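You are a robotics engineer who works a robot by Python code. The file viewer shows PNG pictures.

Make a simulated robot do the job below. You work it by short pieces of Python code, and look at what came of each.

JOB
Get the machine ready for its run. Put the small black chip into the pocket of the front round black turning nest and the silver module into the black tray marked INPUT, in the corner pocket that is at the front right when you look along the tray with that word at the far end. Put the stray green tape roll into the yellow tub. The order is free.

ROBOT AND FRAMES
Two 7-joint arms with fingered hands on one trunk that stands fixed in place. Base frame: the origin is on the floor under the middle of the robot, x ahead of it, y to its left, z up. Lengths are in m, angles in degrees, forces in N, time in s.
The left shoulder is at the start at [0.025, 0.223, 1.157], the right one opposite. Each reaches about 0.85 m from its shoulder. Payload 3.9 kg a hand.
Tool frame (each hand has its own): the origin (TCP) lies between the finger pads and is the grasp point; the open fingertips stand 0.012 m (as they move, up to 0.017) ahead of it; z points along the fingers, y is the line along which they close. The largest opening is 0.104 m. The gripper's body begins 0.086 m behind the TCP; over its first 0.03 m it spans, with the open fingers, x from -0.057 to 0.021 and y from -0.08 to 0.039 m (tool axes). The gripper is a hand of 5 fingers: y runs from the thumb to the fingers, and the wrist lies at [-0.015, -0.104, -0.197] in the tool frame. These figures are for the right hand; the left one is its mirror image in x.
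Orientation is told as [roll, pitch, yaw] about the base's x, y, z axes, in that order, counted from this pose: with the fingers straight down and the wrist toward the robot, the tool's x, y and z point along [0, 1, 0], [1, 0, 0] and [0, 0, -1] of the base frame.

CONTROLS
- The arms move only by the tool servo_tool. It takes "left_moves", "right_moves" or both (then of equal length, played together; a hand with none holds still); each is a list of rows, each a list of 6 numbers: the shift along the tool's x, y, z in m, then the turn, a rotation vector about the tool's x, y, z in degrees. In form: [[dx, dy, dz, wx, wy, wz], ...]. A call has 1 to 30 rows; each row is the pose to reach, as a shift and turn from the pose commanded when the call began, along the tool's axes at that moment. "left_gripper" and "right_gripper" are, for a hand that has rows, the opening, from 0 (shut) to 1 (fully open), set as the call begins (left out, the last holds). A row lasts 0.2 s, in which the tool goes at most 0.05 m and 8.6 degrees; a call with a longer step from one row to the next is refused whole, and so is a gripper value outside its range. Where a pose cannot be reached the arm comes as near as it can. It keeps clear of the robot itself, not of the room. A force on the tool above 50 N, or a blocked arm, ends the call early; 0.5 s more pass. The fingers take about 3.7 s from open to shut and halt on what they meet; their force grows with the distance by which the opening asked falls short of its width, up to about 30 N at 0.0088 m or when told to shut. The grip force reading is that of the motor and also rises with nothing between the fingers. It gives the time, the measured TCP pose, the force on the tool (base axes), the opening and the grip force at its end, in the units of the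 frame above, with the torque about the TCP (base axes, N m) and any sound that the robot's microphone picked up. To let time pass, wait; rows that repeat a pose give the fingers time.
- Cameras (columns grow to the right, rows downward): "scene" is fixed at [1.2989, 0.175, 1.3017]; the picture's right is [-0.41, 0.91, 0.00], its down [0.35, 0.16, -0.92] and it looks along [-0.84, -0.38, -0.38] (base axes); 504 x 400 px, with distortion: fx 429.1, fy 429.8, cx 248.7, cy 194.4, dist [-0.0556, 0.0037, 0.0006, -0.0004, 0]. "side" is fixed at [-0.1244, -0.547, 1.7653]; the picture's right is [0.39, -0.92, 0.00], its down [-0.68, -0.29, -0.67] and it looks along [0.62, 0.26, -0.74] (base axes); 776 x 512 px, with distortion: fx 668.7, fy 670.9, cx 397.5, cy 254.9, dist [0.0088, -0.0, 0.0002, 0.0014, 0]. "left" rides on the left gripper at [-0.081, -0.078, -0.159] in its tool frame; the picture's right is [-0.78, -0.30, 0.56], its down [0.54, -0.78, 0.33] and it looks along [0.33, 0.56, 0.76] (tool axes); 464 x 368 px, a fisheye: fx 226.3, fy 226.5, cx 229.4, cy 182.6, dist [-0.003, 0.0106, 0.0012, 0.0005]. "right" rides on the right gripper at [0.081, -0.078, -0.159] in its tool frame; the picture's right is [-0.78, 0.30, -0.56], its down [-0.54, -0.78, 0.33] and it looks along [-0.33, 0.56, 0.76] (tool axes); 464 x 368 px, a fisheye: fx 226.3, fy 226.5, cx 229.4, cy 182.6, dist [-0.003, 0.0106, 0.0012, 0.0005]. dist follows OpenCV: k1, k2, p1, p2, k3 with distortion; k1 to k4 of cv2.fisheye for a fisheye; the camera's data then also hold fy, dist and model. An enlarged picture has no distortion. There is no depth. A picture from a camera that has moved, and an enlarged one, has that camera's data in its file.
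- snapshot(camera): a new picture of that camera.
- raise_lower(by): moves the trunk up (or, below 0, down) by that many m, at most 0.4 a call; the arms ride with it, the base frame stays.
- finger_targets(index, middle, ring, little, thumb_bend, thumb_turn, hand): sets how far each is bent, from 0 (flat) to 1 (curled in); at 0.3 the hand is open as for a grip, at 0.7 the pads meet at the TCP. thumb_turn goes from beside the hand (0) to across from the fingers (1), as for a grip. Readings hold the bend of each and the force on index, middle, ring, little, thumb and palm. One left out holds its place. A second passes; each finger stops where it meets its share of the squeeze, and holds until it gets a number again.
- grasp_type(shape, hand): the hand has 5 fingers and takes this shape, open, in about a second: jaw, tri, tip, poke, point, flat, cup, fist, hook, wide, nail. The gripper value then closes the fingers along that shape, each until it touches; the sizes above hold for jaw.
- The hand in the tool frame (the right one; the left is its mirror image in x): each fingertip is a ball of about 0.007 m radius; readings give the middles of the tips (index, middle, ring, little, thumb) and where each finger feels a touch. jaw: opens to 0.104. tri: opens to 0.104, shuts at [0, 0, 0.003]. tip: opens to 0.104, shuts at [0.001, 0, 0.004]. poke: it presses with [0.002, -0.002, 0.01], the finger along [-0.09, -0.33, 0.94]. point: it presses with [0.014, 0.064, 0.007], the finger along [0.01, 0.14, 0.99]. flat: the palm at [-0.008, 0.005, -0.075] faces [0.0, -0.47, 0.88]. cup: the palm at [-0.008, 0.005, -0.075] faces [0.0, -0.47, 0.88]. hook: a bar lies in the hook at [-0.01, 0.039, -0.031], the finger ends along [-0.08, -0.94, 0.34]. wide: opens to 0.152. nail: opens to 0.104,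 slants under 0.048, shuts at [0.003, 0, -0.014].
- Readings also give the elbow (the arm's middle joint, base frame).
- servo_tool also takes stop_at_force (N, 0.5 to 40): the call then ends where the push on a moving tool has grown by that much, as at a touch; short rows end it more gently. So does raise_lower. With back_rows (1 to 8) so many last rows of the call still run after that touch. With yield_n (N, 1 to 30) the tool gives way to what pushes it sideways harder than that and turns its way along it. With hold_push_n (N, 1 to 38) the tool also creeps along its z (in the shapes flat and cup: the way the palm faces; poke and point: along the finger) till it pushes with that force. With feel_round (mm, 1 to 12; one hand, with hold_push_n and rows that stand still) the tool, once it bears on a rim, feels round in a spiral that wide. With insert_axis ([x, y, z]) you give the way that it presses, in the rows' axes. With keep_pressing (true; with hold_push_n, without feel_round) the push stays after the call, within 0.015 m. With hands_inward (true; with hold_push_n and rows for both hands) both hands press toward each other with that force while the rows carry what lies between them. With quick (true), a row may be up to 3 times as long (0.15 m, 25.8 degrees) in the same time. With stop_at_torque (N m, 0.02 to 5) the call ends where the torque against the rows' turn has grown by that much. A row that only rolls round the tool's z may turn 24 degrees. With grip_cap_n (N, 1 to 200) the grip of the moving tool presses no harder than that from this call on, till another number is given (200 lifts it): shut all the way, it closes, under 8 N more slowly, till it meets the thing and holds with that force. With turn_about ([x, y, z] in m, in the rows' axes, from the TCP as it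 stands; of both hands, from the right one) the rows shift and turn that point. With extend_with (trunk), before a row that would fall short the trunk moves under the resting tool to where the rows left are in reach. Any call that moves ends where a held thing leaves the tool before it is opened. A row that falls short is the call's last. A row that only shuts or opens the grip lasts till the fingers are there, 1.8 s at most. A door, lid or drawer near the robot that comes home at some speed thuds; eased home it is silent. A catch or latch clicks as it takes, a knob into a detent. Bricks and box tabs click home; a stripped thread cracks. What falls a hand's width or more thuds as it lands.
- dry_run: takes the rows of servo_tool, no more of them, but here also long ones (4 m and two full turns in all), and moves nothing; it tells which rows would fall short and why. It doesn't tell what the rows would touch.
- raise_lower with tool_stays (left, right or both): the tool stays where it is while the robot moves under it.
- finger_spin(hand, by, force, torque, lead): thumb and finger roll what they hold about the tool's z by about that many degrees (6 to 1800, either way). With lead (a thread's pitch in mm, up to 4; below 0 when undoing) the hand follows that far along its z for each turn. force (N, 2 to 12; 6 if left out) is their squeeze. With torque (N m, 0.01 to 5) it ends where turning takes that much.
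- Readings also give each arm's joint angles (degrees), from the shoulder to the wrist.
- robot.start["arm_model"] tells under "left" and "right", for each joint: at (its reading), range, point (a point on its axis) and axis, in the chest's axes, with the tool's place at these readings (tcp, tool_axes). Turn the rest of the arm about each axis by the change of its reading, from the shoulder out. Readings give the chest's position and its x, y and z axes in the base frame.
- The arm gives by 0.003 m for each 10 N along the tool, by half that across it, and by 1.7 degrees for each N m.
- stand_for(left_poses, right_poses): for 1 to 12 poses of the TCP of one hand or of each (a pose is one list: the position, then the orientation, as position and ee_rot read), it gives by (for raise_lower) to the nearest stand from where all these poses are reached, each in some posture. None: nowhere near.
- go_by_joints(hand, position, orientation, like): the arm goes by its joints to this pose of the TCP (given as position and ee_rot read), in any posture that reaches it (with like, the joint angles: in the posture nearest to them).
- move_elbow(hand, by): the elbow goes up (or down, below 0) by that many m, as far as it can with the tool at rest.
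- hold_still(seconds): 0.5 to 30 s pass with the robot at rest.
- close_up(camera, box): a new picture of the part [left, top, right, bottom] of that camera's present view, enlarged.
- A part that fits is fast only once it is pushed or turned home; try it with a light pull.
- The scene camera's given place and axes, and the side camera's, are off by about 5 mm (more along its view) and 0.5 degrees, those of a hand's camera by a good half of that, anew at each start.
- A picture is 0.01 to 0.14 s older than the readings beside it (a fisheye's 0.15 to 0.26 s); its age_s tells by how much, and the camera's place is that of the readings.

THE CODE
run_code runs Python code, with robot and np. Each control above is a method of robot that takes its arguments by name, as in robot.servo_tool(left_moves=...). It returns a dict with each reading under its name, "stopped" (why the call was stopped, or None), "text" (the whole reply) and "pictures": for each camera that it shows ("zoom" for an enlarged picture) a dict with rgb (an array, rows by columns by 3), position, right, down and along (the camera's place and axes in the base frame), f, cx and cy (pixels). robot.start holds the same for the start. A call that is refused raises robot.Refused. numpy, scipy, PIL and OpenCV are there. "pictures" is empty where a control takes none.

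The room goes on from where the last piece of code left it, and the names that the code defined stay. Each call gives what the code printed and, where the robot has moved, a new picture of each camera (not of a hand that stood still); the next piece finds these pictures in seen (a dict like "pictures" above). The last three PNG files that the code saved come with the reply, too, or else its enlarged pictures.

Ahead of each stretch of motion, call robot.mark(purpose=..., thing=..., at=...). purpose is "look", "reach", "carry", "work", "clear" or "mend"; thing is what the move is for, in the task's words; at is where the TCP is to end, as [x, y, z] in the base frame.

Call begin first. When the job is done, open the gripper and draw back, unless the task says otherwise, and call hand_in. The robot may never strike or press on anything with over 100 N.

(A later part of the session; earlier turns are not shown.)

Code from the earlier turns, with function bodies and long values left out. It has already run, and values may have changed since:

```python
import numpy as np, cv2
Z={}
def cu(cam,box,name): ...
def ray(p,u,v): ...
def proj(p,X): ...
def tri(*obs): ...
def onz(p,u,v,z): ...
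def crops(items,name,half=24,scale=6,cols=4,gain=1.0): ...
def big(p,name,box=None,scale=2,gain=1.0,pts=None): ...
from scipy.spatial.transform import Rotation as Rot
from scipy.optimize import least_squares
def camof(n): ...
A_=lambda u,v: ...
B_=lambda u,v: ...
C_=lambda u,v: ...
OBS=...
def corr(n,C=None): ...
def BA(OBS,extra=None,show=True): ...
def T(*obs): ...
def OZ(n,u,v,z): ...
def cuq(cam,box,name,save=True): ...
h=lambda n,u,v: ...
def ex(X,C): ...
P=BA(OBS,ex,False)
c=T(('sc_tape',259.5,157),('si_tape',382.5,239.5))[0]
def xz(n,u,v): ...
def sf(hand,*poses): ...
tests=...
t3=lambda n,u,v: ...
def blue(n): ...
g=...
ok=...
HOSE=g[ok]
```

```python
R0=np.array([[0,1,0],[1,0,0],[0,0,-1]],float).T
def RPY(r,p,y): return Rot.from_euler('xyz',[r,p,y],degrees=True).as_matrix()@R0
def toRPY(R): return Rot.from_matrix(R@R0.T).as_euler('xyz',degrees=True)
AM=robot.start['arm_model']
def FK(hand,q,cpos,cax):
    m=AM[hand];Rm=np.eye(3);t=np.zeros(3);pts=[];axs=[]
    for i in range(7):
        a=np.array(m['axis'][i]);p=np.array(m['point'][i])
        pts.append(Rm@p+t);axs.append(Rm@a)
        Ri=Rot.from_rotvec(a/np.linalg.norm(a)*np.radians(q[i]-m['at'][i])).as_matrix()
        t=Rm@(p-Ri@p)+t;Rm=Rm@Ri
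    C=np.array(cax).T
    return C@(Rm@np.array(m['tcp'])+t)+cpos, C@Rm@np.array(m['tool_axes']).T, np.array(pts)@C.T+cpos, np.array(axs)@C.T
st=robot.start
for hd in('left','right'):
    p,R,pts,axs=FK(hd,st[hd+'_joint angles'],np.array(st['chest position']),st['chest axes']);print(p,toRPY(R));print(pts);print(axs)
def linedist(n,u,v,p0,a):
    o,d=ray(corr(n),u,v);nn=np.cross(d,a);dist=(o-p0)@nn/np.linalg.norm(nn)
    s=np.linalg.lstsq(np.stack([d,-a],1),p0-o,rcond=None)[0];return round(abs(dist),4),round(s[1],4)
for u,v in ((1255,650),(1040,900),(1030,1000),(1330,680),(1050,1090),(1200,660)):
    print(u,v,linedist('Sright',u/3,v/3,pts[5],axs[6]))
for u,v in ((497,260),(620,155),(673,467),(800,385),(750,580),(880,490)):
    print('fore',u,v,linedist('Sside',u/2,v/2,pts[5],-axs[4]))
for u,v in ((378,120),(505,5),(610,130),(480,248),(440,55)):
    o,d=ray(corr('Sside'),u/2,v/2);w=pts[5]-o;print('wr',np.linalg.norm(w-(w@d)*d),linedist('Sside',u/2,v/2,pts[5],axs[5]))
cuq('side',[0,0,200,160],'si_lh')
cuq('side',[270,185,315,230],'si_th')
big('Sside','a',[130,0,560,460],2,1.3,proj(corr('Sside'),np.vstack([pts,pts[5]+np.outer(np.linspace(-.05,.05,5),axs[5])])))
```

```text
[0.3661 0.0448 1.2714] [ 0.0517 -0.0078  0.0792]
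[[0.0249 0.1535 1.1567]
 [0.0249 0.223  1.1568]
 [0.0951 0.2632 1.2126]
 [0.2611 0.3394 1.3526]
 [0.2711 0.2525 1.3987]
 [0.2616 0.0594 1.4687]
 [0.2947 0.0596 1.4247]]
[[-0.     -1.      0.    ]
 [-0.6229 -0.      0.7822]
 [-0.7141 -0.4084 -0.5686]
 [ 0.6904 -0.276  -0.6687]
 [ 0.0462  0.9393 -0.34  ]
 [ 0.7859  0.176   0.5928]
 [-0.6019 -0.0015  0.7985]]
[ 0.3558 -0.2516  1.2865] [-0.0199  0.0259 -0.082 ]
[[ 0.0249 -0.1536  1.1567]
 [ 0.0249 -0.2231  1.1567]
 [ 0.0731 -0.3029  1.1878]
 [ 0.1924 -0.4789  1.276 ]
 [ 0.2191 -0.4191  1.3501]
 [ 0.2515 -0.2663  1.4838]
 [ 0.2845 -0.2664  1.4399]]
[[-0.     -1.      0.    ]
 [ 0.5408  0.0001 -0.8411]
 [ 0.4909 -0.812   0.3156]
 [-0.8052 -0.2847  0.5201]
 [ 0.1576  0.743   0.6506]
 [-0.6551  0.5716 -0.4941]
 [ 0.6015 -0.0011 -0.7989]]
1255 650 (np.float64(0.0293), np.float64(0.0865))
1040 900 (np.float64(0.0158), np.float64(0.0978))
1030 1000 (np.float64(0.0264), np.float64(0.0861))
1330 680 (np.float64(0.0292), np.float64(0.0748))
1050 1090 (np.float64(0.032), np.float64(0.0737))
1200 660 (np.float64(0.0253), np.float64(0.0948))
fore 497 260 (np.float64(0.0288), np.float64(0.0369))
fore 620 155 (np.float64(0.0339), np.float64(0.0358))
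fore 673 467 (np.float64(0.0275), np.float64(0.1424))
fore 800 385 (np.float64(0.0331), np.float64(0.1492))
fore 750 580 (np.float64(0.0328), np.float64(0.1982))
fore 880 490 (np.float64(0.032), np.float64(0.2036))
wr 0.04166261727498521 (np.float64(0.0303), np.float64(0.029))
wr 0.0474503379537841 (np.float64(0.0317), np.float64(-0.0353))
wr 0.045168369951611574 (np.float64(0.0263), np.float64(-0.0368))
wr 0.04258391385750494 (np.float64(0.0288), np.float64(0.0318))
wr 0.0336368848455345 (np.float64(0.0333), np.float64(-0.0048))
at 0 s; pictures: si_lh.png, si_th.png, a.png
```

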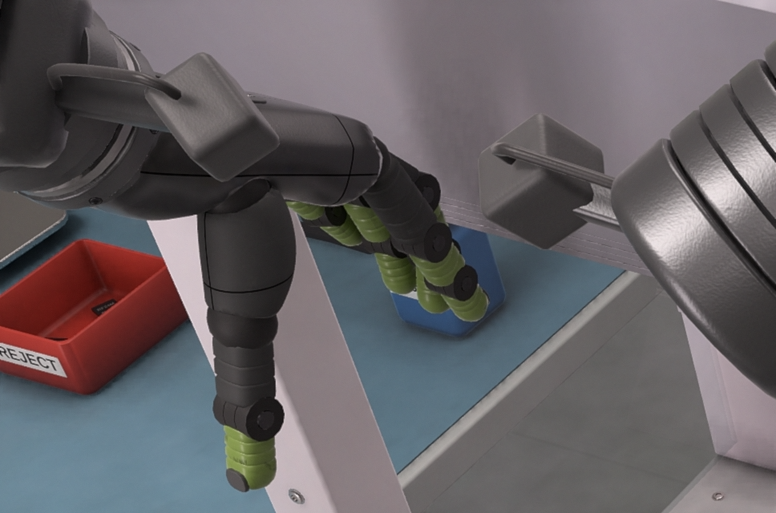

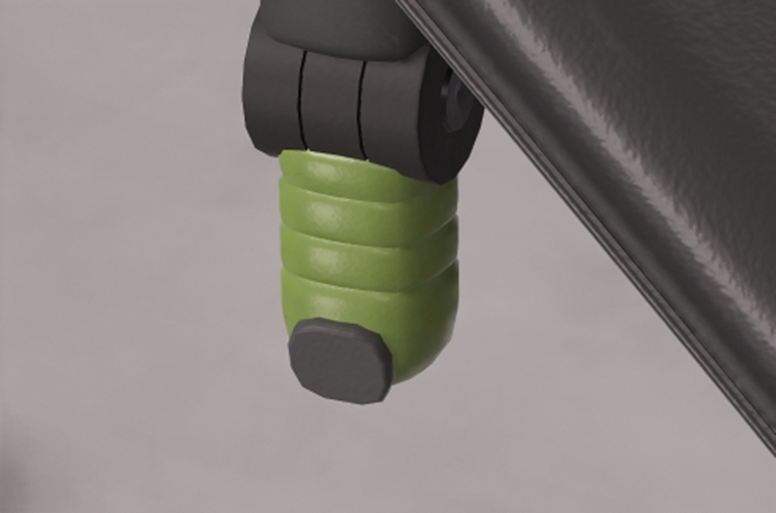

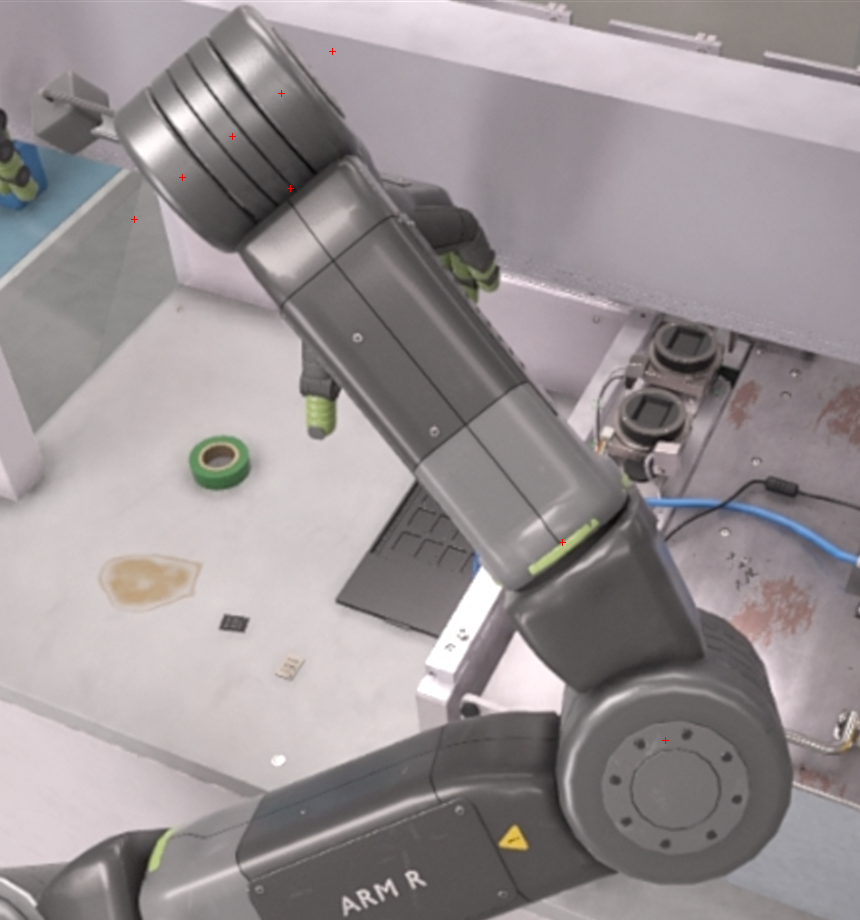

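```python
from scipy.spatial.transform import Slerp
from scipy.interpolate import PchipInterpolator, CubicSpline
BOX={'beam':([.484,-1.3,1.259],[.54,.36,1.395]),'wall':([.38,-.385,.7],[.95,-.241,.936]),'bolt':([.42,-.265,.9],[.44,-.245,.946]),
'endpl':([.372,-.37,.9],[.39,-.26,.95]),'deck':([.39,-1.3,.7],[1.,-.37,.955]),'nests':([.64,-.36,.9],[.84,-.27,.977]),'sensor':([.644,-.357,.9],[.656,-.337,.984]),'post':([.533,.30,.7],[.58,.35,1.4]),
'table':([.344,-.24,.5],[.95,.35,.757]),'back':([.90,-.3,.7],[.95,.35,.93]),'fixt':([.55,-.78,.9],[.74,-.52,1.0]),'col':([.55,-.70,.9],[.70,-.60,1.3]),'handle':([.41,-.56,.9],[.47,-.41,.98])}
def dbox(p,b): return np.linalg.norm(np.maximum(np.maximum(np.array(b[0])-p,p-np.array(b[1])),0),axis=-1)
def spheres(hand,q,cpos,cax):
    p,R,pts,axs=FK(hand,q,cpos,cax);s=1 if hand=='right' else -1
    L=[]
    def seg(a,b,r,nm,n=10):
        for t in np.linspace(0,1,n): L.append((a+(b-a)*t,r,nm))
    seg(pts[1],pts[3],.042,'upper');L.append((pts[3],.058,'elbow'));seg(pts[3],pts[5],.037,'fore',14);L.append((pts[5],.047,'wrist'))
    seg(pts[5],pts[5]+axs[6]*.085,.035,'flange',6)
    tl=lambda x,y,z:p+R@np.array([s*x,y,z])
    L.append((tl(.086,-.086,-.17),.025,'cam'))
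    for x in(-.043,-.017,.009): seg(tl(x,-.04,-.115),tl(x,.028,-.085),.016,'palm',4)
    return L
def clear(hand,q,cpos,cax,n=2):
    out={}
    for c,r,nm in spheres(hand,q,cpos,cax):
        for k,b in BOX.items():
            d=dbox(c,b)-r
            if d<out.get((nm,k),9): out[(nm,k)]=d
        d=np.linalg.norm(HOSE-c,axis=1).min()-r
        if d<out.get((nm,'hose'),9): out[(nm,'hose')]=d
    return [(k[0]+'/'+k[1],round(float(v),3)) for k,v in sorted(out.items(),key=lambda a:a[1])[:n]]
def swivel(hand,pts):
    a=pts[5]-pts[1];a=a/np.linalg.norm(a);e=pts[3]-pts[1];e=e-(e@a)*a
    up=np.array([0,0,1.])-a[2]*a;up/=np.linalg.norm(up);out=np.cross(a,up)*(1 if hand=='right' else -1)
    return np.degrees(np.arctan2(e@up,e@out))
def IK(hand,pos,rpy,sw,q0,cpos,cax):
    Rt=RPY(*rpy);rg=np.array(AM[hand]['range'])
    def f(q):
        p,R,pts,_=FK(hand,q,cpos,cax)
        return np.concatenate([(p-pos)*1000,np.degrees(Rot.from_matrix(R@Rt.T).as_rotvec())*3,[(swivel(hand,pts)-sw)*.1]])
    s=least_squares(f,np.clip(q0,rg[:,0]+.01,rg[:,1]-.01),bounds=(rg[:,0],rg[:,1]))
    return s.x,np.linalg.norm(s.fun[:6])
cp=np.array(st['chest position']);cax=st['chest axes'];q0=np.array(st['right_joint angles'])
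print('swivel now',swivel('right',FK('right',q0,cp,cax)[2]))
for nm,pos,rpy,dz in (('mod',[.462,-.066,.752],[0,0,0],0),('pocket',[.636,-.173,.757],[0,0,0],0),('pocket r',[.636,-.173,.757],[-6,0,0],0),('chip',[.485,.011,.752],[0,0,105],0),('chip',[.485,.011,.752],[0,0,105],-.1),('nest',[.691,-.322,.99],[0,0,0],0),('nest',[.691,-.322,.99],[0,0,0],-.1),('tape',[.656,.132,.772],[0,-8,35],-.1),('tub',[.467,-.636,1.03],[0,0,-13],-.1)):
    for sw in(-30,0,30,60):
        c=cp+[0,0,dz];q,e=IK('right',np.array(pos),rpy,sw,np.array([60,30,-60,60,-60,50,-60.]),c,cax)
        print(nm,dz,sw,np.round(q),round(e,1),clear('right',q,c,cax,3))
```

```text
swivel now -25.499297238031183
mod 0 -30 [  49.   28.  -75.  105. -164.   80. -107.] 0.0 [('fore/endpl', 0.045), ('fore/wall', 0.046), ('palm/table', 0.064)]
mod 0 0 [  71.   29. -103.  105. -154.   72.  -86.] 0.0 [('fore/endpl', 0.036), ('fore/wall', 0.044), ('elbow/endpl', 0.06)]
mod 0 30 [  93.   18. -131.  105. -146.   60.  -63.] 0.0 [('palm/table', 0.064), ('fore/wall', 0.081), ('fore/endpl', 0.081)]
mod 0 60 [ 104.    6. -147.  105. -144.   50.  -46.] 0.0 [('palm/table', 0.064), ('elbow/beam', 0.089), ('flange/table', 0.089)]
pocket 0 -30 [  55.   24.  -58.   67. -150.   58. -139.] 0.0 [('fore/endpl', -0.02), ('fore/bolt', -0.02), ('fore/wall', -0.011)]
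pocket 0 0 [  72.   29.  -92.   67. -135.   48. -122.] 0.0 [('flange/hose', -0.002), ('fore/wall', 0.005), ('wrist/hose', 0.006)]
pocket 0 30 [  89.   24. -125.   67. -123.   34. -105.] 0.0 [('flange/hose', -0.002), ('wrist/hose', 0.006), ('palm/wall', 0.009)]
pocket 0 60 [  98.   15. -147.   67. -116.   23.  -92.] 0.0 [('flange/hose', -0.002), ('wrist/hose', 0.006), ('palm/wall', 0.009)]
pocket r 0 -30 [  56.   22.  -60.   67. -155.   62. -138.] 0.0 [('fore/endpl', -0.019), ('fore/bolt', -0.017), ('fore/wall', -0.008)]
pocket r 0 0 [  73.   26.  -93.   67. -139.   53. -121.] 0.0 [('fore/bolt', 0.01), ('flange/hose', 0.014), ('fore/wall', 0.014)]
pocket r 0 30 [  89.   21. -125.   67. -125.   40. -106.] 0.0 [('flange/hose', 0.014), ('palm/wall', 0.018), ('wrist/hose', 0.021)]
pocket r 0 60 [  98.   12. -147.   67. -116.   29.  -94.] 0.0 [('flange/hose', 0.014), ('palm/wall', 0.018), ('wrist/hose', 0.021)]
chip 0 -30 [ 58.  13. -66.  62. -92.  71. 111.] 0.0 [('fore/endpl', 0.004), ('fore/wall', 0.005), ('fore/bolt', 0.021)]
chip 0 0 [ 73.  16. -96.  62. -65.  55. 107.] 0.0 [('fore/bolt', 0.036), ('fore/endpl', 0.037), ('fore/wall', 0.042)]
chip 0 30 [  88.   10. -125.   62.  -30.   43.   93.] 0.0 [('palm/table', 0.064), ('fore/bolt', 0.073), ('fore/wall', 0.078)]
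chip 0 60 [  96.    2. -147.   62.    5.   40.   74.] 0.0 [('palm/table', 0.064), ('flange/table', 0.089), ('wrist/hose', 0.093)]
chip -0.1 -30 [ 65.  16. -63.  73. -90.  78. 122.] 0.0 [('fore/wall', -0.028), ('fore/endpl', -0.022), ('fore/bolt', 0.001)]
chip -0.1 0 [ 83.  20. -93.  73. -64.  60. 117.] 0.0 [('fore/endpl', 0.001), ('fore/bolt', 0.003), ('elbow/endpl', 0.004)]
chip -0.1 30 [ 100.   14. -123.   73.  -31.   46.  102.] 0.0 [('fore/bolt', 0.053), ('fore/wall', 0.06), ('fore/endpl', 0.062)]
chip -0.1 60 [ 111.    4. -147.   73.    7.   43.   79.] 0.0 [('palm/table', 0.064), ('flange/table', 0.089), ('fore/bolt', 0.092)]
nest 0 -30 [  80.   34.  -54.   57. -125.   71. -165.] 0.0 [('wrist/beam', 0.039), ('fore/beam', 0.045), ('flange/beam', 0.051)]
nest 0 0 [  96.   39.  -91.   57. -101.   58. -159.] 0.0 [('fore/beam', 0.037), ('wrist/beam', 0.039), ('flange/beam', 0.051)]
nest 0 30 [ 112.   34. -127.   57.  -75.   43. -159.] 0.0 [('fore/beam', 0.016), ('wrist/beam', 0.039), ('flange/beam', 0.051)]
nest 0 60 [ 119.   28. -147.   57.  -53.   35. -166.] 0.0 [('fore/beam', 0.004), ('wrist/beam', 0.039), ('flange/beam', 0.051)]
nest -0.1 -30 [  93.   32.  -58.   50. -120.   78. -168.] 0.0 [('wrist/beam', 0.039), ('fore/beam', 0.048), ('flange/beam', 0.051)]
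nest -0.1 0 [ 107.   35.  -93.   50.  -94.   66. -164.] 0.0 [('wrist/beam', 0.039), ('fore/beam', 0.043), ('flange/beam', 0.051)]
nest -0.1 30 [ 121.   31. -128.   50.  -66.   53. -166.] 0.0 [('fore/beam', 0.036), ('wrist/beam', 0.039), ('flange/beam', 0.051)]
nest -0.1 60 [ 126.   26. -147.   50.  -46.   46. -172.] 0.0 [('fore/beam', 0.028), ('wrist/beam', 0.039), ('flange/beam', 0.051)]
tape -0.1 -30 [  74.   -8.  -67.   40. -131.   47. -166.] 0.0 [('elbow/wall', 0.042), ('elbow/endpl', 0.054), ('upper/wall', 0.058)]
tape -0.1 0 [  84.   -7.  -94.   40. -109.   38. -159.] 0.0 [('elbow/wall', 0.05), ('elbow/endpl', 0.055), ('upper/wall', 0.066)]
tape -0.1 30 [  93.  -10. -121.   40.  -82.   27. -157.] 0.0 [('palm/table', 0.087), ('elbow/wall', 0.09), ('elbow/endpl', 0.091)]
tape -0.1 60 [ 100.  -17. -147.   40.  -44.   18. -169.] 0.0 [('palm/table', 0.087), ('flange/table', 0.101), ('elbow/wall', 0.135)]
tub -0.1 -30 [ 154.   77. -134.   72.  -91.   70. -172.] 17.0 [('palm/col', 0.041), ('cam/beam', 0.076), ('wrist/beam', 0.085)]
tub -0.1 0 [ 156.   77. -137.   72.  -90.   70. -172.] 17.0 [('palm/col', 0.041), ('cam/beam', 0.076), ('wrist/beam', 0.084)]
tub -0.1 30 [ 157.   77. -139.   72.  -89.   69. -172.] 17.0 [('palm/col', 0.041), ('cam/beam', 0.076), ('wrist/beam', 0.084)]
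tub -0.1 60 [ 159.   76. -142.   72.  -88.   68. -172.] 17.1 [('palm/col', 0.04), ('cam/beam', 0.076), ('wrist/beam', 0.084)]
at 0 s; pictures: none, as the robot has not moved
```

```python
LAST=dict(robot.start)
def upd(r,show=True):
    for k,v in r.items():
        if k not in('pictures',): LAST[k]=v
    if show: stat(r)
    return r
def pose():
    return np.array(LAST['right_position']),RPY(*LAST['right_ee_rot'])
def tips():
    p,R=pose();return np.array(LAST['right_fingertips'])@R.T+p
def stat(r):
    L=LAST;c=np.array(L['chest position'])
    print('t',L['clock'],'stopped',r.get('stopped'),'pos',L['right_position'],'rot',L['right_ee_rot'],'F',L['right_force'],'w',L['right_width'],'g',L['right_grasp_force'],'ff',L['right_finger forces'])
    q=L['right_joint angles']
    print('  q',q,'sw',round(swivel('right',FK('right',q,c,L['chest axes'])[2])),'chest',c,clear('right',q,c,L['chest axes'],3))
    print('  tips',L['right_fingertips'])
    for k in r:
        if k not in robot.start: print('  ',k,r[k])
def mkrows(wps,v=0.04,w=7.0,hold=0,ease=True,nmin=2):
    p0,Ra=pose()
    Ps=[p0]+[np.array(a[0],float) for a in wps];E=[np.array(LAST['right_ee_rot'],float)]+[np.array(a[1],float) for a in wps]
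    d=[0]
    for i in range(1,len(Ps)):
        ang=np.degrees(Rot.from_matrix(RPY(*E[i])@RPY(*E[i-1]).T).magnitude())
        d.append(d[-1]+max(np.linalg.norm(Ps[i]-Ps[i-1])/v,ang/w,1e-3))
    f=PchipInterpolator(d,np.hstack([Ps,E]));ss=np.linspace(0,d[-1],400);Y=f(ss)
    Rs=Rot.from_euler('xyz',Y[:,3:],degrees=True)
    cost=np.maximum(np.linalg.norm(np.diff(Y[:,:3],axis=0),axis=1)/v,np.degrees((Rs[1:]*Rs[:-1].inv()).magnitude())/w)+1e-9
    cs=np.concatenate([[0],np.cumsum(cost)])
    n=nmin
    while True:
        pr=np.ones(n)
        if ease:
            i=np.arange(n);pr=np.minimum(1,np.minimum((i+1)/2.5,(n-i)/3.))
        if pr.sum()>=cs[-1]: break
        n+=1
    tt=np.cumsum(pr)/pr.sum()*cs[-1];Y=f(np.interp(tt,cs,ss))
    rows=[list(map(float,np.concatenate([Ra.T@(y[:3]-p0),np.degrees(Rot.from_matrix(Ra.T@RPY(*y[3:])).as_rotvec())]))) for y in Y]
    return rows+[rows[-1]]*hold,Y
def pathcheck(Y,sws,step=2):
    c=np.array(LAST['chest position'])
    for sw in sws:
        q=np.array(LAST['right_joint angles']);worst=('',9);em=0
        for y in list(Y[::step])+[Y[-1]]:
            q,e=IK('right',y[:3],y[3:],sw,q,c,LAST['chest axes']);em=max(em,e)
            cl=clear('right',q,c,LAST['chest axes'],1)[0]
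            if cl[1]<worst[1]: worst=cl+(np.round(y[:3],3),)
        print('sw',sw,'worst',worst,'ikerr',round(em,1),'qend',np.round(q))
def go(wps,grip=None,v=0.04,w=7.0,hold=0,ease=True,nmin=2,**kw):
    rows,Y=mkrows(wps,v,w,hold,ease,nmin)
    if grip is not None: kw['right_gripper']=float(grip)
    return upd(robot.servo_tool(right_moves=rows,**kw))
wps=[([.39,-.19,1.10],[0,0,0]),([.462,-.066,.80],[0,0,.6])]
rows,Y=mkrows(wps);print(len(rows),robot.dry_run(right_moves=rows)['text']);pathcheck(Y,(-30,0))
robot.mark(purpose='reach',thing='silver module',at=[.462,-.066,.765])
r=upd(robot.grasp_type(shape='nail',hand='right'))
r=go(wps,grip=0.035/0.104)
print(r['text'])
```

```text
16 every row is in reach
right fingertips at the last pose, as now bent (base frame): [[0.519, -0.06, 0.797], [0.521, -0.077, 0.796], [0.521, -0.094, 0.8], [0.519, -0.109, 0.819], [0.402, -0.067, 0.798]]
sw -30 worst ('fore/endpl', 0.047, array([ 0.462, -0.066,  0.8  ])) ikerr 0.0 qend [  49.   28.  -68.  110. -161.   87. -112.]
sw 0 worst ('fore/endpl', 0.062, array([ 0.462, -0.066,  0.8  ])) ikerr 0.0 qend [  76.   30. -101.  110. -149.   76.  -88.]
t 0.9 stopped None pos [0.357, -0.2525, 1.286] rot [0.2, 0.1, 0.0] F [-0.4, 0.7, 0.4] w 0.103 g 0.1 ff [0.0, 0.0, 0.0, 0.0, 0.0, 0.0]
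  q [125.7, 54.3, -60.8, 108.7, -83.8, 115.1, -124.8] sw -25 chest [-0.0143 -0.0012  1.1582] [('palm/beam', 0.084), ('flange/beam', 0.147), ('cam/beam', 0.198)]
  tips [[0.0007, 0.0579, 0.0033], [-0.0085, -0.0038, -0.0425], [-0.0248, -0.0085, -0.0502], [-0.0361, -0.0094, -0.0547], [0.0001, -0.059, 0.0019]]
t 5.3 stopped None pos [0.4619, -0.0676, 0.7992] rot [-0.4, -0.2, 0.4] F [0.7, -0.5, 0.0] w 0.0358 g 0.2 ff [0.1, 0.0, 0.1, 0.0, 0.0, 0.0]
  q [78.0, 30.0, -102.9, 110.0, -148.2, 75.1, -86.6] sw 2 chest [-0.0138 -0.0008  1.1598] [('fore/endpl', 0.066), ('fore/wall', 0.075), ('elbow/endpl', 0.086)]
  tips [[0.0027, 0.025, -0.0137], [-0.0095, -0.0037, -0.047], [-0.0246, -0.0064, -0.0566], [-0.0365, -0.0085, -0.0623], [0.0019, -0.026, -0.0152]]
   right joints allow a turn about the tool's z of [300.0, -60.0]
clock: 5.3
left_position: [0.3674, 0.0458, 1.2705]
left_ee_rot: [-0.1, 0.1, 0.0]
left_force: [0.8, 0.0, -0.1]
left_ft_torque: [0.03, -0.04, -0.01]
left_width: 0.1037
left_grasp_force: 0.1
left_shape: jaw
left_bend: [0.3, 0.3, 0.3, 0.3, 0.3, 0.97]
left_finger forces: [0.0, 0.1, 0.1, 0.0, 0.0, 0.0]
left_fingertips: [[-0.0062, 0.058, 0.0032], [0.0109, 0.0587, 0.0046], [0.0271, 0.0604, 0.0004], [0.0427, 0.0572, -0.0185], [-0.0002, -0.0594, 0.0017]]
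left_joint angles: [131.4, 24.1, -72.4, 103.0, -84.4, 107.4, -100.1]
left_elbow: [0.2623, 0.3412, 1.3519]
right_position: [0.4619, -0.0676, 0.7992]
right_ee_rot: [-0.4, -0.2, 0.4]
right_force: [0.7, -0.5, 0.0]
right_ft_torque: [-0.01, 0.02, 0.02]
right_width: 0.0358
right_grasp_force: 0.2
right_shape: nail
right_bend: [0.67, 0.93, 0.95, 0.96, 0.47, 1.0]
right_finger forces: [0.1, 0.0, 0.1, 0.0, 0.0, 0.0]
right_fingertips: [[0.0027, 0.025, -0.0137], [-0.0095, -0.0037, -0.047], [-0.0246, -0.0064, -0.0566], [-0.0365, -0.0085, -0.0623], [0.0019, -0.026, -0.0152]]
right_joint angles: [78.0, 30.0, -102.9, 110.0, -148.2, 75.1, -86.6]
right_elbow: [0.3077, -0.3694, 1.0787]
right joints allow a turn about the tool's z of: [300.0, -60.0]
trunk travel left (down, up): [-0.273, 0.118]
chest position: [-0.0138, -0.0008, 1.1598]
chest axes: [[0.9986, 0.0, -0.0522], [0.0, 1.0, 0.0002], [0.0522, -0.0002, 0.9986]]
at 5 s; pictures: scene, right, side
```

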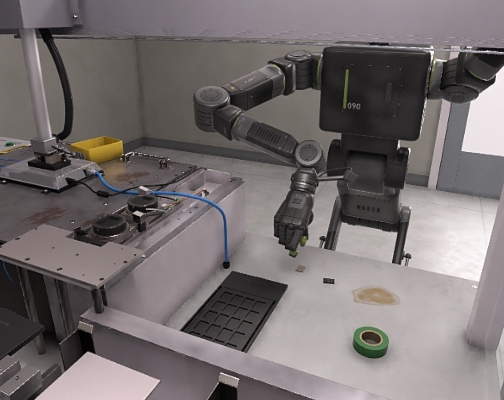

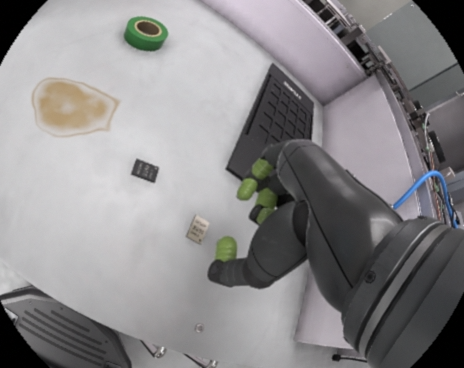

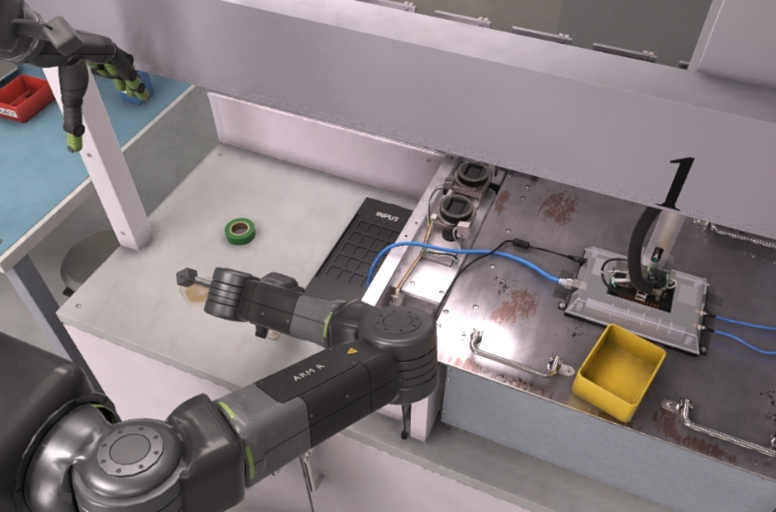

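```python
cuq('right',[165,165,275,275],'r1',False)
cuq('scene',[270,225,330,280],'sc1',False)
cuq('right',[120,145,170,195],'r1c',False)
cuq('right',[180,308,220,348],'r1s',False)
cuq('right',[215,100,315,190],'r1t',False)
tp=tips();print(tp)
def mp(n,X): return proj(corr(n),np.array(X))
MODC=np.array([OZ('si_b',u,v,P['moddot'][2]) for u,v in [(471,313),(538,337),(481,426),(413,401)]])
big('r1','a',None,2,1,mp('r1',np.vstack([tp[[0,4]],MODC,P['moddot']])))
big('sc1','b',None,2,1.2,mp('sc1',np.vstack([tp[[0,4]],MODC,P['moddot']])))
crops([(n,*mp(n,P[k])[0]) for n,k in (('r1','moddot'),('r1c','chipdot'),('r1s','tscrew'),('r1t','trayNL'),('r1t','p4NL'),('r1t','p4NR'),('r1t','p4FR'),('r1t','pkFL'))],'c',half=20,scale=7,gain=1.6)
```

```text
[[ 0.4868 -0.0646  0.813 ]
 [ 0.4581 -0.0768  0.8463]
 [ 0.4555 -0.0918  0.8559]
 [ 0.4534 -0.1037  0.8617]
 [ 0.4358 -0.0658  0.8143]]
at 5 s; pictures: a.png, b.png, c.png
```

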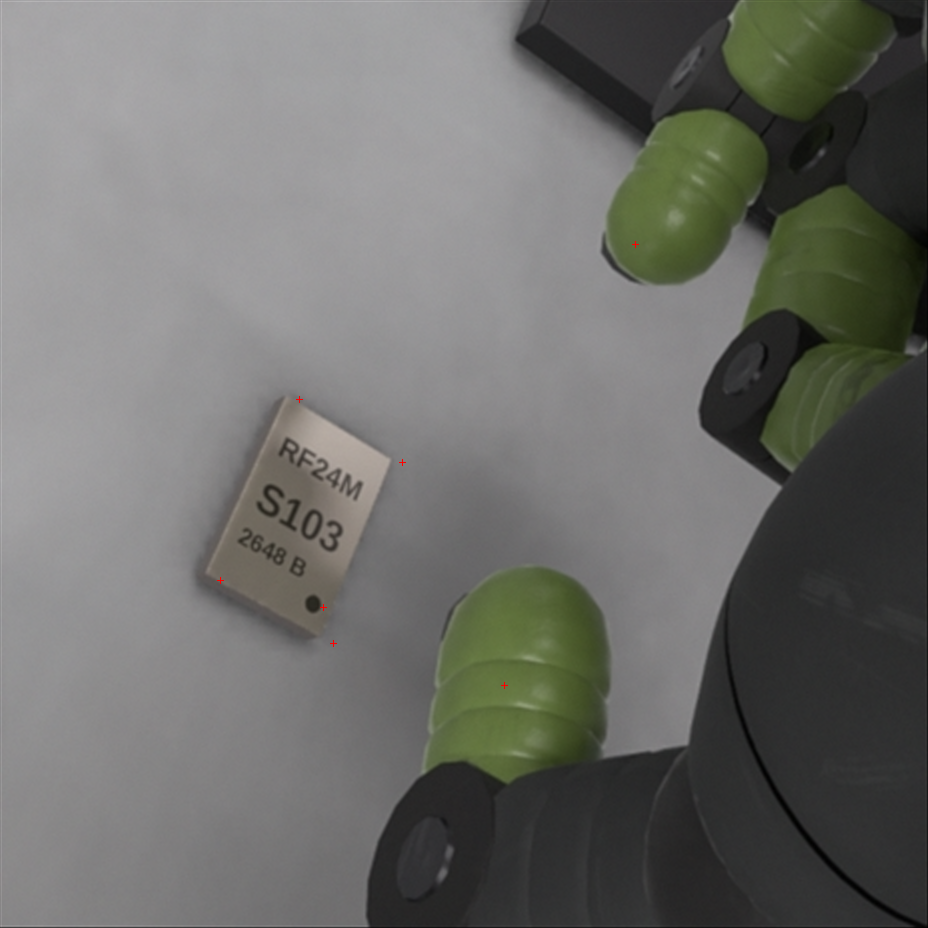

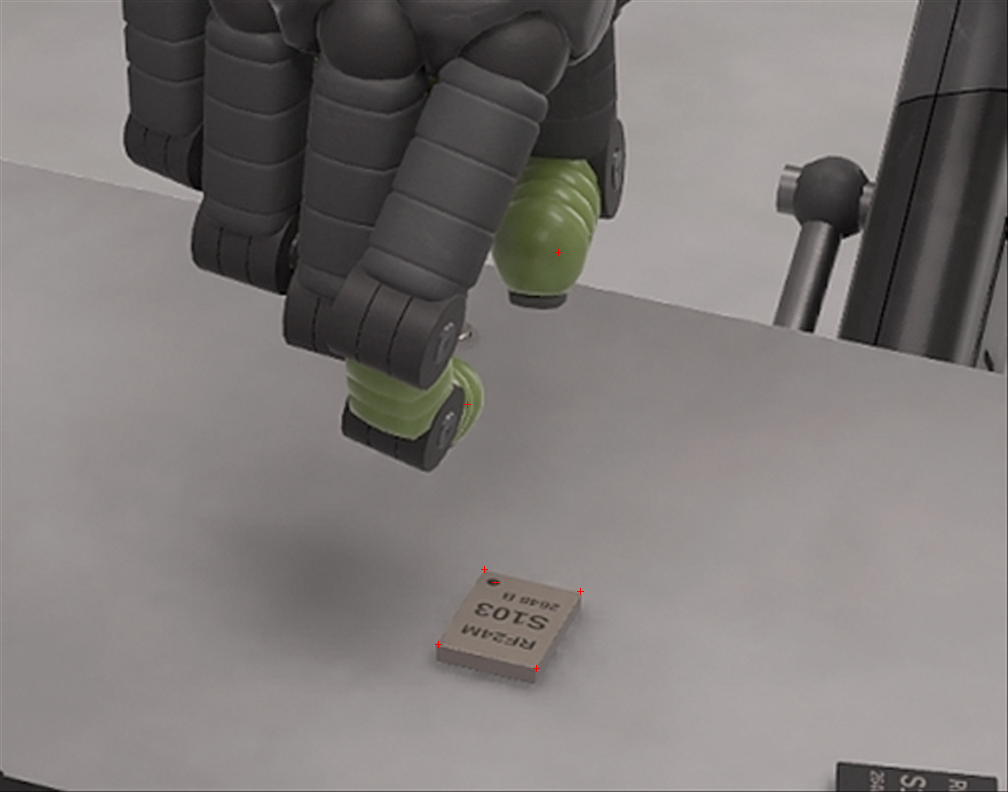

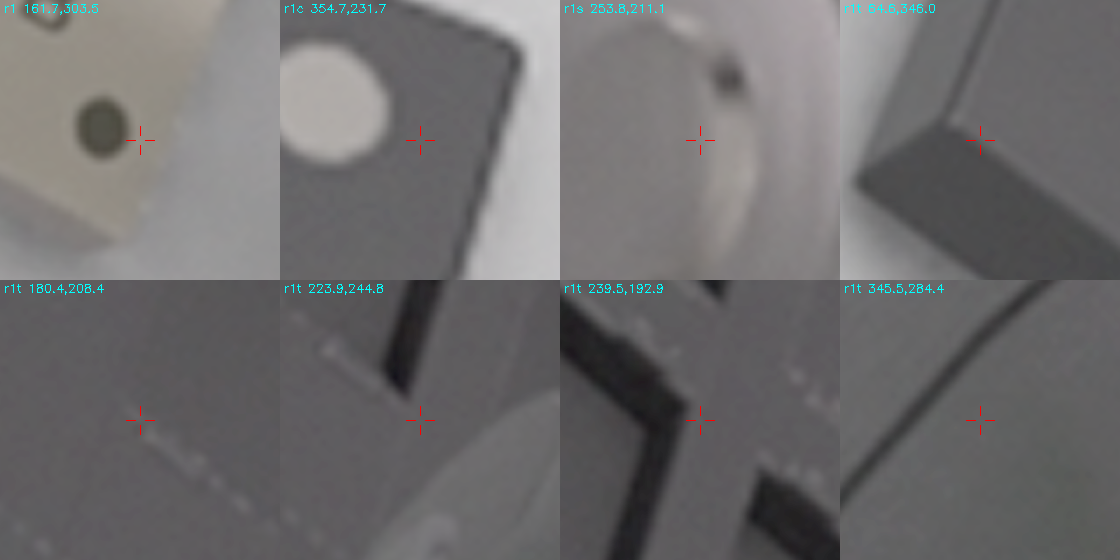

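```python
def cc(n,k,du,dv,sc=7):
    u,v=mp(n,P[k])[0];return (n,u+du/sc,v+dv/sc)
OBS['moddot'].append(cc('r1','moddot',-38,-12));OBS['chipdot'].append(cc('r1c','chipdot',-91,-37))
OBS['trayNL'].append(cc('r1t','trayNL',-34,-18));OBS['p4NR'].append(cc('r1t','p4NR',-11,-20));OBS['p4FR'].append(cc('r1t','p4FR',-12,-16))
def tipsof(d,hd): return np.array(d[hd+'_fingertips'])@RPY(*d[hd+'_ee_rot']).T+np.array(d[hd+'_position'])
KNOWN={'t1i':tp[0],'t1t':tp[4],'t0t':tipsof(st,'right')[4],'t0i':tipsof(st,'right')[0],'l0t':tipsof(st,'left')[4],'l0i':tipsof(st,'left')[0]}
OBS.update({'t1i':[h('r1',667,222),h('sc1',445,397)],'t1t':[h('r1',525,648),h('sc1',540,247)],
't0t':[('si_th',369,300),t3('Sright',611,861)],'l0t':[('si_lh',250,465),t3('Sleft',778,856)],'l0i':[('si_lh',467,302),t3('Sleft',667,497)]})
def ex2(X,C):
    r=list(ex(X,C))
    for k in KNOWN:
        if k in X: r+=list((X[k]-KNOWN[k])/0.0009)
    return r
P=BA(OBS,ex2,True)
for k in KNOWN:
    if k in P: print(k,(P[k]-KNOWN[k])*1000)
MODC=np.array([OZ('si_b',u,v,P['moddot'][2]) for u,v in [(471,313),(538,337),(481,426),(413,401)]]);print(MODC.mean(0))
M2=np.array([OZ('r1',u/2,v/2,P['moddot'][2]) for u,v in [(288,395),(391,460),(322,635),(207,572)]]);print(M2,M2.mean(0))
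big('r1','a',None,2,1,mp('r1',np.vstack([tp[[0,4]],MODC,P['moddot']])))
big('sc1','b',None,2,1.2,mp('sc1',np.vstack([tp[[0,4]],MODC,MODC-[0,0,.003],P['moddot']])))
```

```text
scene [ 1.2245 -1.9666 -0.8149] [-0.0053  0.3504 -0.24  ]
side [ 1.991  -2.6338  3.6197] [ 0.0686  0.0076 -0.0768]
left [-0.0398  4.5546  1.3278] [ 0.1523 -0.0084  0.3354]
right [-1.4088  1.3778  1.1107] [-0.1999 -0.2628  0.0641]
chipdot [0.4909 0.006  0.7581] [('si_b', [0.0, -0.0]), ('sc_b', [-0.3, 0.0]), ('l_b', [0.1, -0.2]), ('r_b', [-0.6, 0.1]), ('r1c', [-0.0, -0.4])]
moddot [ 0.4503 -0.0658  0.7581] [('si_b', [0.2, 0.0]), ('sc_b', [0.1, -0.1]), ('l_b', [0.1, -0.1]), ('r_b', [-0.2, 0.1]), ('r1', [-0.2, -0.3])]
tscrew [ 0.3697 -0.0996  0.7555] [('sc_a', [-0.2, 0.1]), ('l_b', [0.4, 0.2]), ('r_b', [-0.1, -0.6])]
trayNL [ 0.5422 -0.0628  0.7623] [('si_b', [-0.5, 0.3]), ('sc_b', [-0.8, 0.3]), ('l_b', [-0.1, 0.7]), ('r_b', [0.2, -1.0]), ('r1t', [0.4, 0.1])]
trayNR [ 0.5418 -0.1976  0.7621] [('sc_a', [0.6, -1.0]), ('l_tray', [-0.4, -0.5]), ('r_tray', [0.3, 0.2])]
trayFL [ 0.8562 -0.0647  0.7622] [('l_tray', [-0.0, 0.3]), ('r_tray', [0.2, -0.0])]
trayFR [ 0.8553 -0.1982  0.7622] [('l_tray', [-0.8, 0.2]), ('r_tray', [0.4, 0.7])]
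nsFL [ 0.7065 -0.2996  0.9753] [('si_nest2', [-0.2, 0.2]), ('l_nest', [0.1, 0.1]), ('sc_nest', [-0.4, -0.1]), ('r_nest', [0.1, -0.4])]
nsFR [ 0.7065 -0.3355  0.9754] [('si_nest2', [0.3, 0.2]), ('l_nest', [-0.2, -0.0]), ('sc_nest', [0.4, 0.0]), ('r_nest', [-0.1, -0.4])]
nsNL [ 0.6696 -0.2999  0.9754] [('si_nest2', [-0.0, -0.1]), ('l_nest', [0.2, 0.2]), ('sc_nest', [0.2, 0.3]), ('r_nest', [0.5, 0.1])]
nsNR [ 0.6701 -0.3357  0.9753] [('si_nest2', [0.0, -0.2]), ('l_nest', [0.4, -0.2]), ('sc_nest', [0.6, 0.3]), ('r_nest', [0.4, -0.2])]
npFL [ 0.7051 -0.3041  0.9748] [('si_nest2', [-0.0, -0.1]), ('l_nest', [0.2, 0.4]), ('r_nest', [0.3, -0.1])]
npFR [ 0.7052 -0.3317  0.9749] [('si_nest2', [-0.0, 0.1]), ('l_nest', [0.0, 0.4]), ('sc_nest', [-0.2, -0.1]), ('r_nest', [0.2, -0.3])]
npNL [ 0.6711 -0.3038  0.9749] [('si_nest2', [-0.0, 0.2]), ('sc_nest', [-0.3, -0.2]), ('r_nest', [-0.4, -0.4])]
npNR [ 0.6712 -0.3317  0.9748] [('si_nest2', [0.1, 0.0]), ('l_nest', [-0.4, 0.2]), ('sc_nest', [-0.0, -0.4]), ('r_nest', [0.1, 0.2])]
nbFL [ 0.7017 -0.3078  0.9702] [('si_nest2', [0.2, -0.4]), ('l_nest', [0.9, 0.0]), ('r_nest', [-1.2, -0.1])]
nbFR [ 0.7018 -0.3275  0.9701] [('si_nest2', [-0.1, -0.4]), ('l_nest', [0.6, -0.0]), ('r_nest', [-0.4, 0.2])]
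nbNR [ 0.6754 -0.327   0.9704] [('l_nest', [0.4, 1.0]), ('sc_nest', [-0.8, 0.0]), ('r_nest', [-0.6, -0.3])]
ds1 [ 0.8117 -0.4132  0.9495] [('si_nest', [0.2, 0.0]), ('r_nest', [0.1, 0.2]), ('l_nest', [-0.3, 0.4])]
ds2 [ 0.7795 -0.4133  0.9494] [('si_nest', [-0.2, 0.1]), ('r_nest', [0.3, 0.0]), ('l_nest', [-0.0, -0.2])]
ds3 [ 0.6899 -0.4125  0.9494] [('si_nest', [-0.2, 0.2]), ('l_nest', [-0.2, -0.4])]
pkNR [ 0.6195 -0.1782  0.7607] [('sc_tr', [-0.2, 0.0]), ('r_tr', [-0.5, 0.6]), ('l_tr', [-0.4, -0.3])]
pkNL [ 0.6194 -0.1584  0.7608] [('sc_tr', [0.1, 0.5]), ('r_tr', [0.1, 0.1]), ('l_tr', [0.3, 0.1])]
pkFL [ 0.6466 -0.1583  0.7607] [('sc_tr', [0.4, 0.3]), ('r_tr', [0.1, -0.3]), ('l_tr', [0.7, -0.3])]
pkFR [ 0.6463 -0.1782  0.7607] [('sc_tr', [0.0, 0.1]), ('r_tr', [-0.7, 0.8]), ('l_tr', [-0.3, -0.8])]
p4NR [ 0.6199 -0.1033  0.7606] [('sc_tr', [0.5, -0.2]), ('r_tr', [0.9, 0.4]), ('l_tr', [-0.6, -0.5]), ('r1t', [-0.5, 0.4])]
p4NL [ 0.62   -0.0833  0.7605] [('sc_tr', [0.5, -0.3]), ('r_tr', [0.6, -0.4]), ('l_tr', [0.3, -0.2])]
p4FR [ 0.6467 -0.1032  0.7606] [('sc_tr', [-0.4, -0.4]), ('r_tr', [-0.3, 0.2]), ('l_tr', [-0.8, -0.0]), ('r1t', [-0.1, -0.0])]
t1i [ 0.4876 -0.0651  0.8135] [('r1', [-1.6, 0.0]), ('sc1', [-0.3, -0.3])]
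t1t [ 0.4371 -0.0652  0.8145] [('r1', [1.6, 1.4]), ('sc1', [0.5, 0.4])]
t0t [ 0.2974 -0.2526  1.2839] [('si_th', [-0.2, 0.0]), ('Sright', [0.7, -0.5])]
l0t [0.3083 0.043  1.2705] [('si_lh', [0.2, 0.1]), ('Sleft', [-0.6, -0.1])]
l0i [0.4259 0.0368 1.2686] [('si_lh', [0.3, -0.2]), ('Sleft', [-0.5, 0.6])]
t1i [ 0.8095 -0.4817  0.5129]
t1t [1.2468 0.5736 0.1785]
t0t [-0.3436 -0.2198 -0.3427]
l0t [-0.5928 -0.0001  0.2373]
l0i [-0.4198 -0.2012 -0.2333]
[ 0.4597 -0.0604  0.7581]
[[ 0.4722 -0.052   0.7581]
 [ 0.4718 -0.0685  0.7581]
 [ 0.4475 -0.0686  0.7581]
 [ 0.4474 -0.0519  0.7581]] [ 0.4597 -0.0603  0.7581]
at 5 s; pictures: a.png, b.png
```

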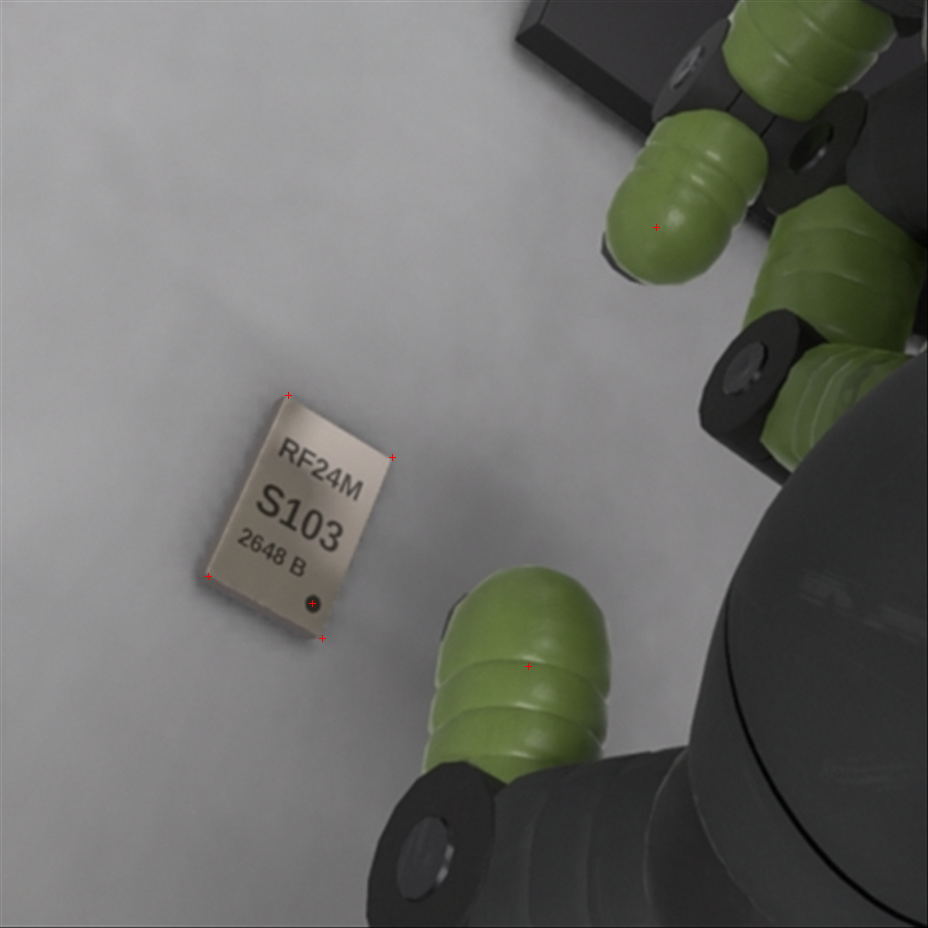

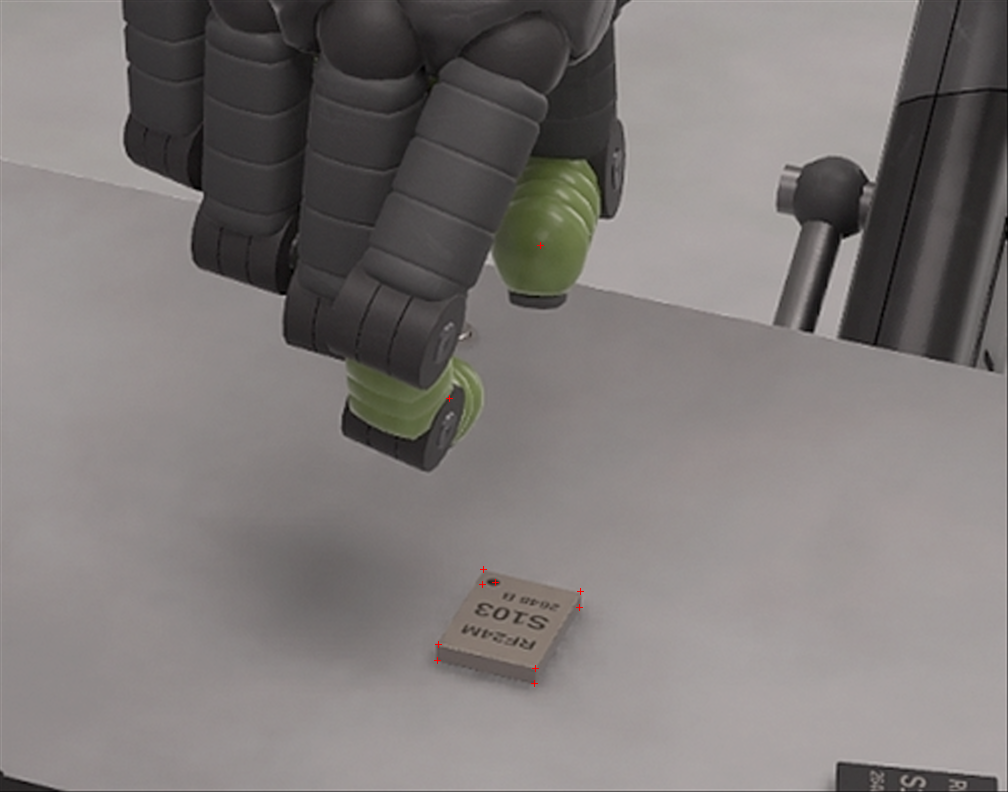

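```python
robot.mark(purpose='reach',thing='silver module',at=[.460,-.063,.749])
r=go([([.4602,-.0635,.775],[0,0,.2]),([.4599,-.0627,.7535],[0,0,.2])],v=0.02)
r=upd(robot.servo_tool(right_moves=[[0,0,0,0,0,0]]*5,hold_push_n=3))
print(r['text'].split('left_position')[0]); print(tips())
cuq('right',[185,165,285,275],'r2',False)
cuq('scene',[275,240,325,285],'sc2',False)
big('r2','a',None,2,1.2);big('sc2','b',None,2,1.2)
```

```text
t 6.7 stopped None pos [0.4607, -0.0618, 0.7544] rot [0.2, 0.1, 0.3] F [-0.1, 0.3, -0.4] w 0.0358 g 0.0 ff [0.1, 0.0, 0.1, 0.0, 0.0, 0.1]
  q [73.2, 28.0, -105.0, 105.3, -153.3, 71.6, -84.4] sw 2 chest [-0.0138 -0.0008  1.1598] [('fore/endpl', 0.041), ('fore/wall', 0.049), ('elbow/endpl', 0.065)]
  tips [[0.0027, 0.025, -0.0137], [-0.0095, -0.0037, -0.047], [-0.0246, -0.0064, -0.0566], [-0.0365, -0.0085, -0.0623], [0.0019, -0.026, -0.0152]]
   right joints allow a turn about the tool's z of [320.0, -60.0]
t 8.0 stopped None pos [0.4605, -0.0609, 0.7484] rot [0.2, 0.1, 0.3] F [0.4, -0.9, 0.0] w 0.0358 g 0.1 ff [0.0, 0.1, 0.1, 0.0, 0.0, 0.0]
  q [72.7, 27.8, -105.3, 104.5, -153.8, 71.1, -84.2] sw 2 chest [-0.0138 -0.0008  1.1598] [('fore/endpl', 0.038), ('fore/wall', 0.046), ('palm/table', 0.062)]
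  tips [[0.0027, 0.025, -0.0137], [-0.0095, -0.0037, -0.047], [-0.0246, -0.0064, -0.0566], [-0.0365, -0.0085, -0.0623], [0.0019, -0.026, -0.0152]]
   left_mean force [-0.01, -0.02, 0.11]
   right_mean force [0.11, 0.05, 0.0]
   right joints allow a turn about the tool's z of [320.0, -60.0]
clock: 8.0

[[ 0.4855 -0.0581  0.7621]
 [ 0.4569 -0.0706  0.7954]
 [ 0.4543 -0.0857  0.8049]
 [ 0.4523 -0.0977  0.8106]
 [ 0.4345 -0.0592  0.7637]]
at 8 s; pictures: scene, right, side, a.png, b.png
```

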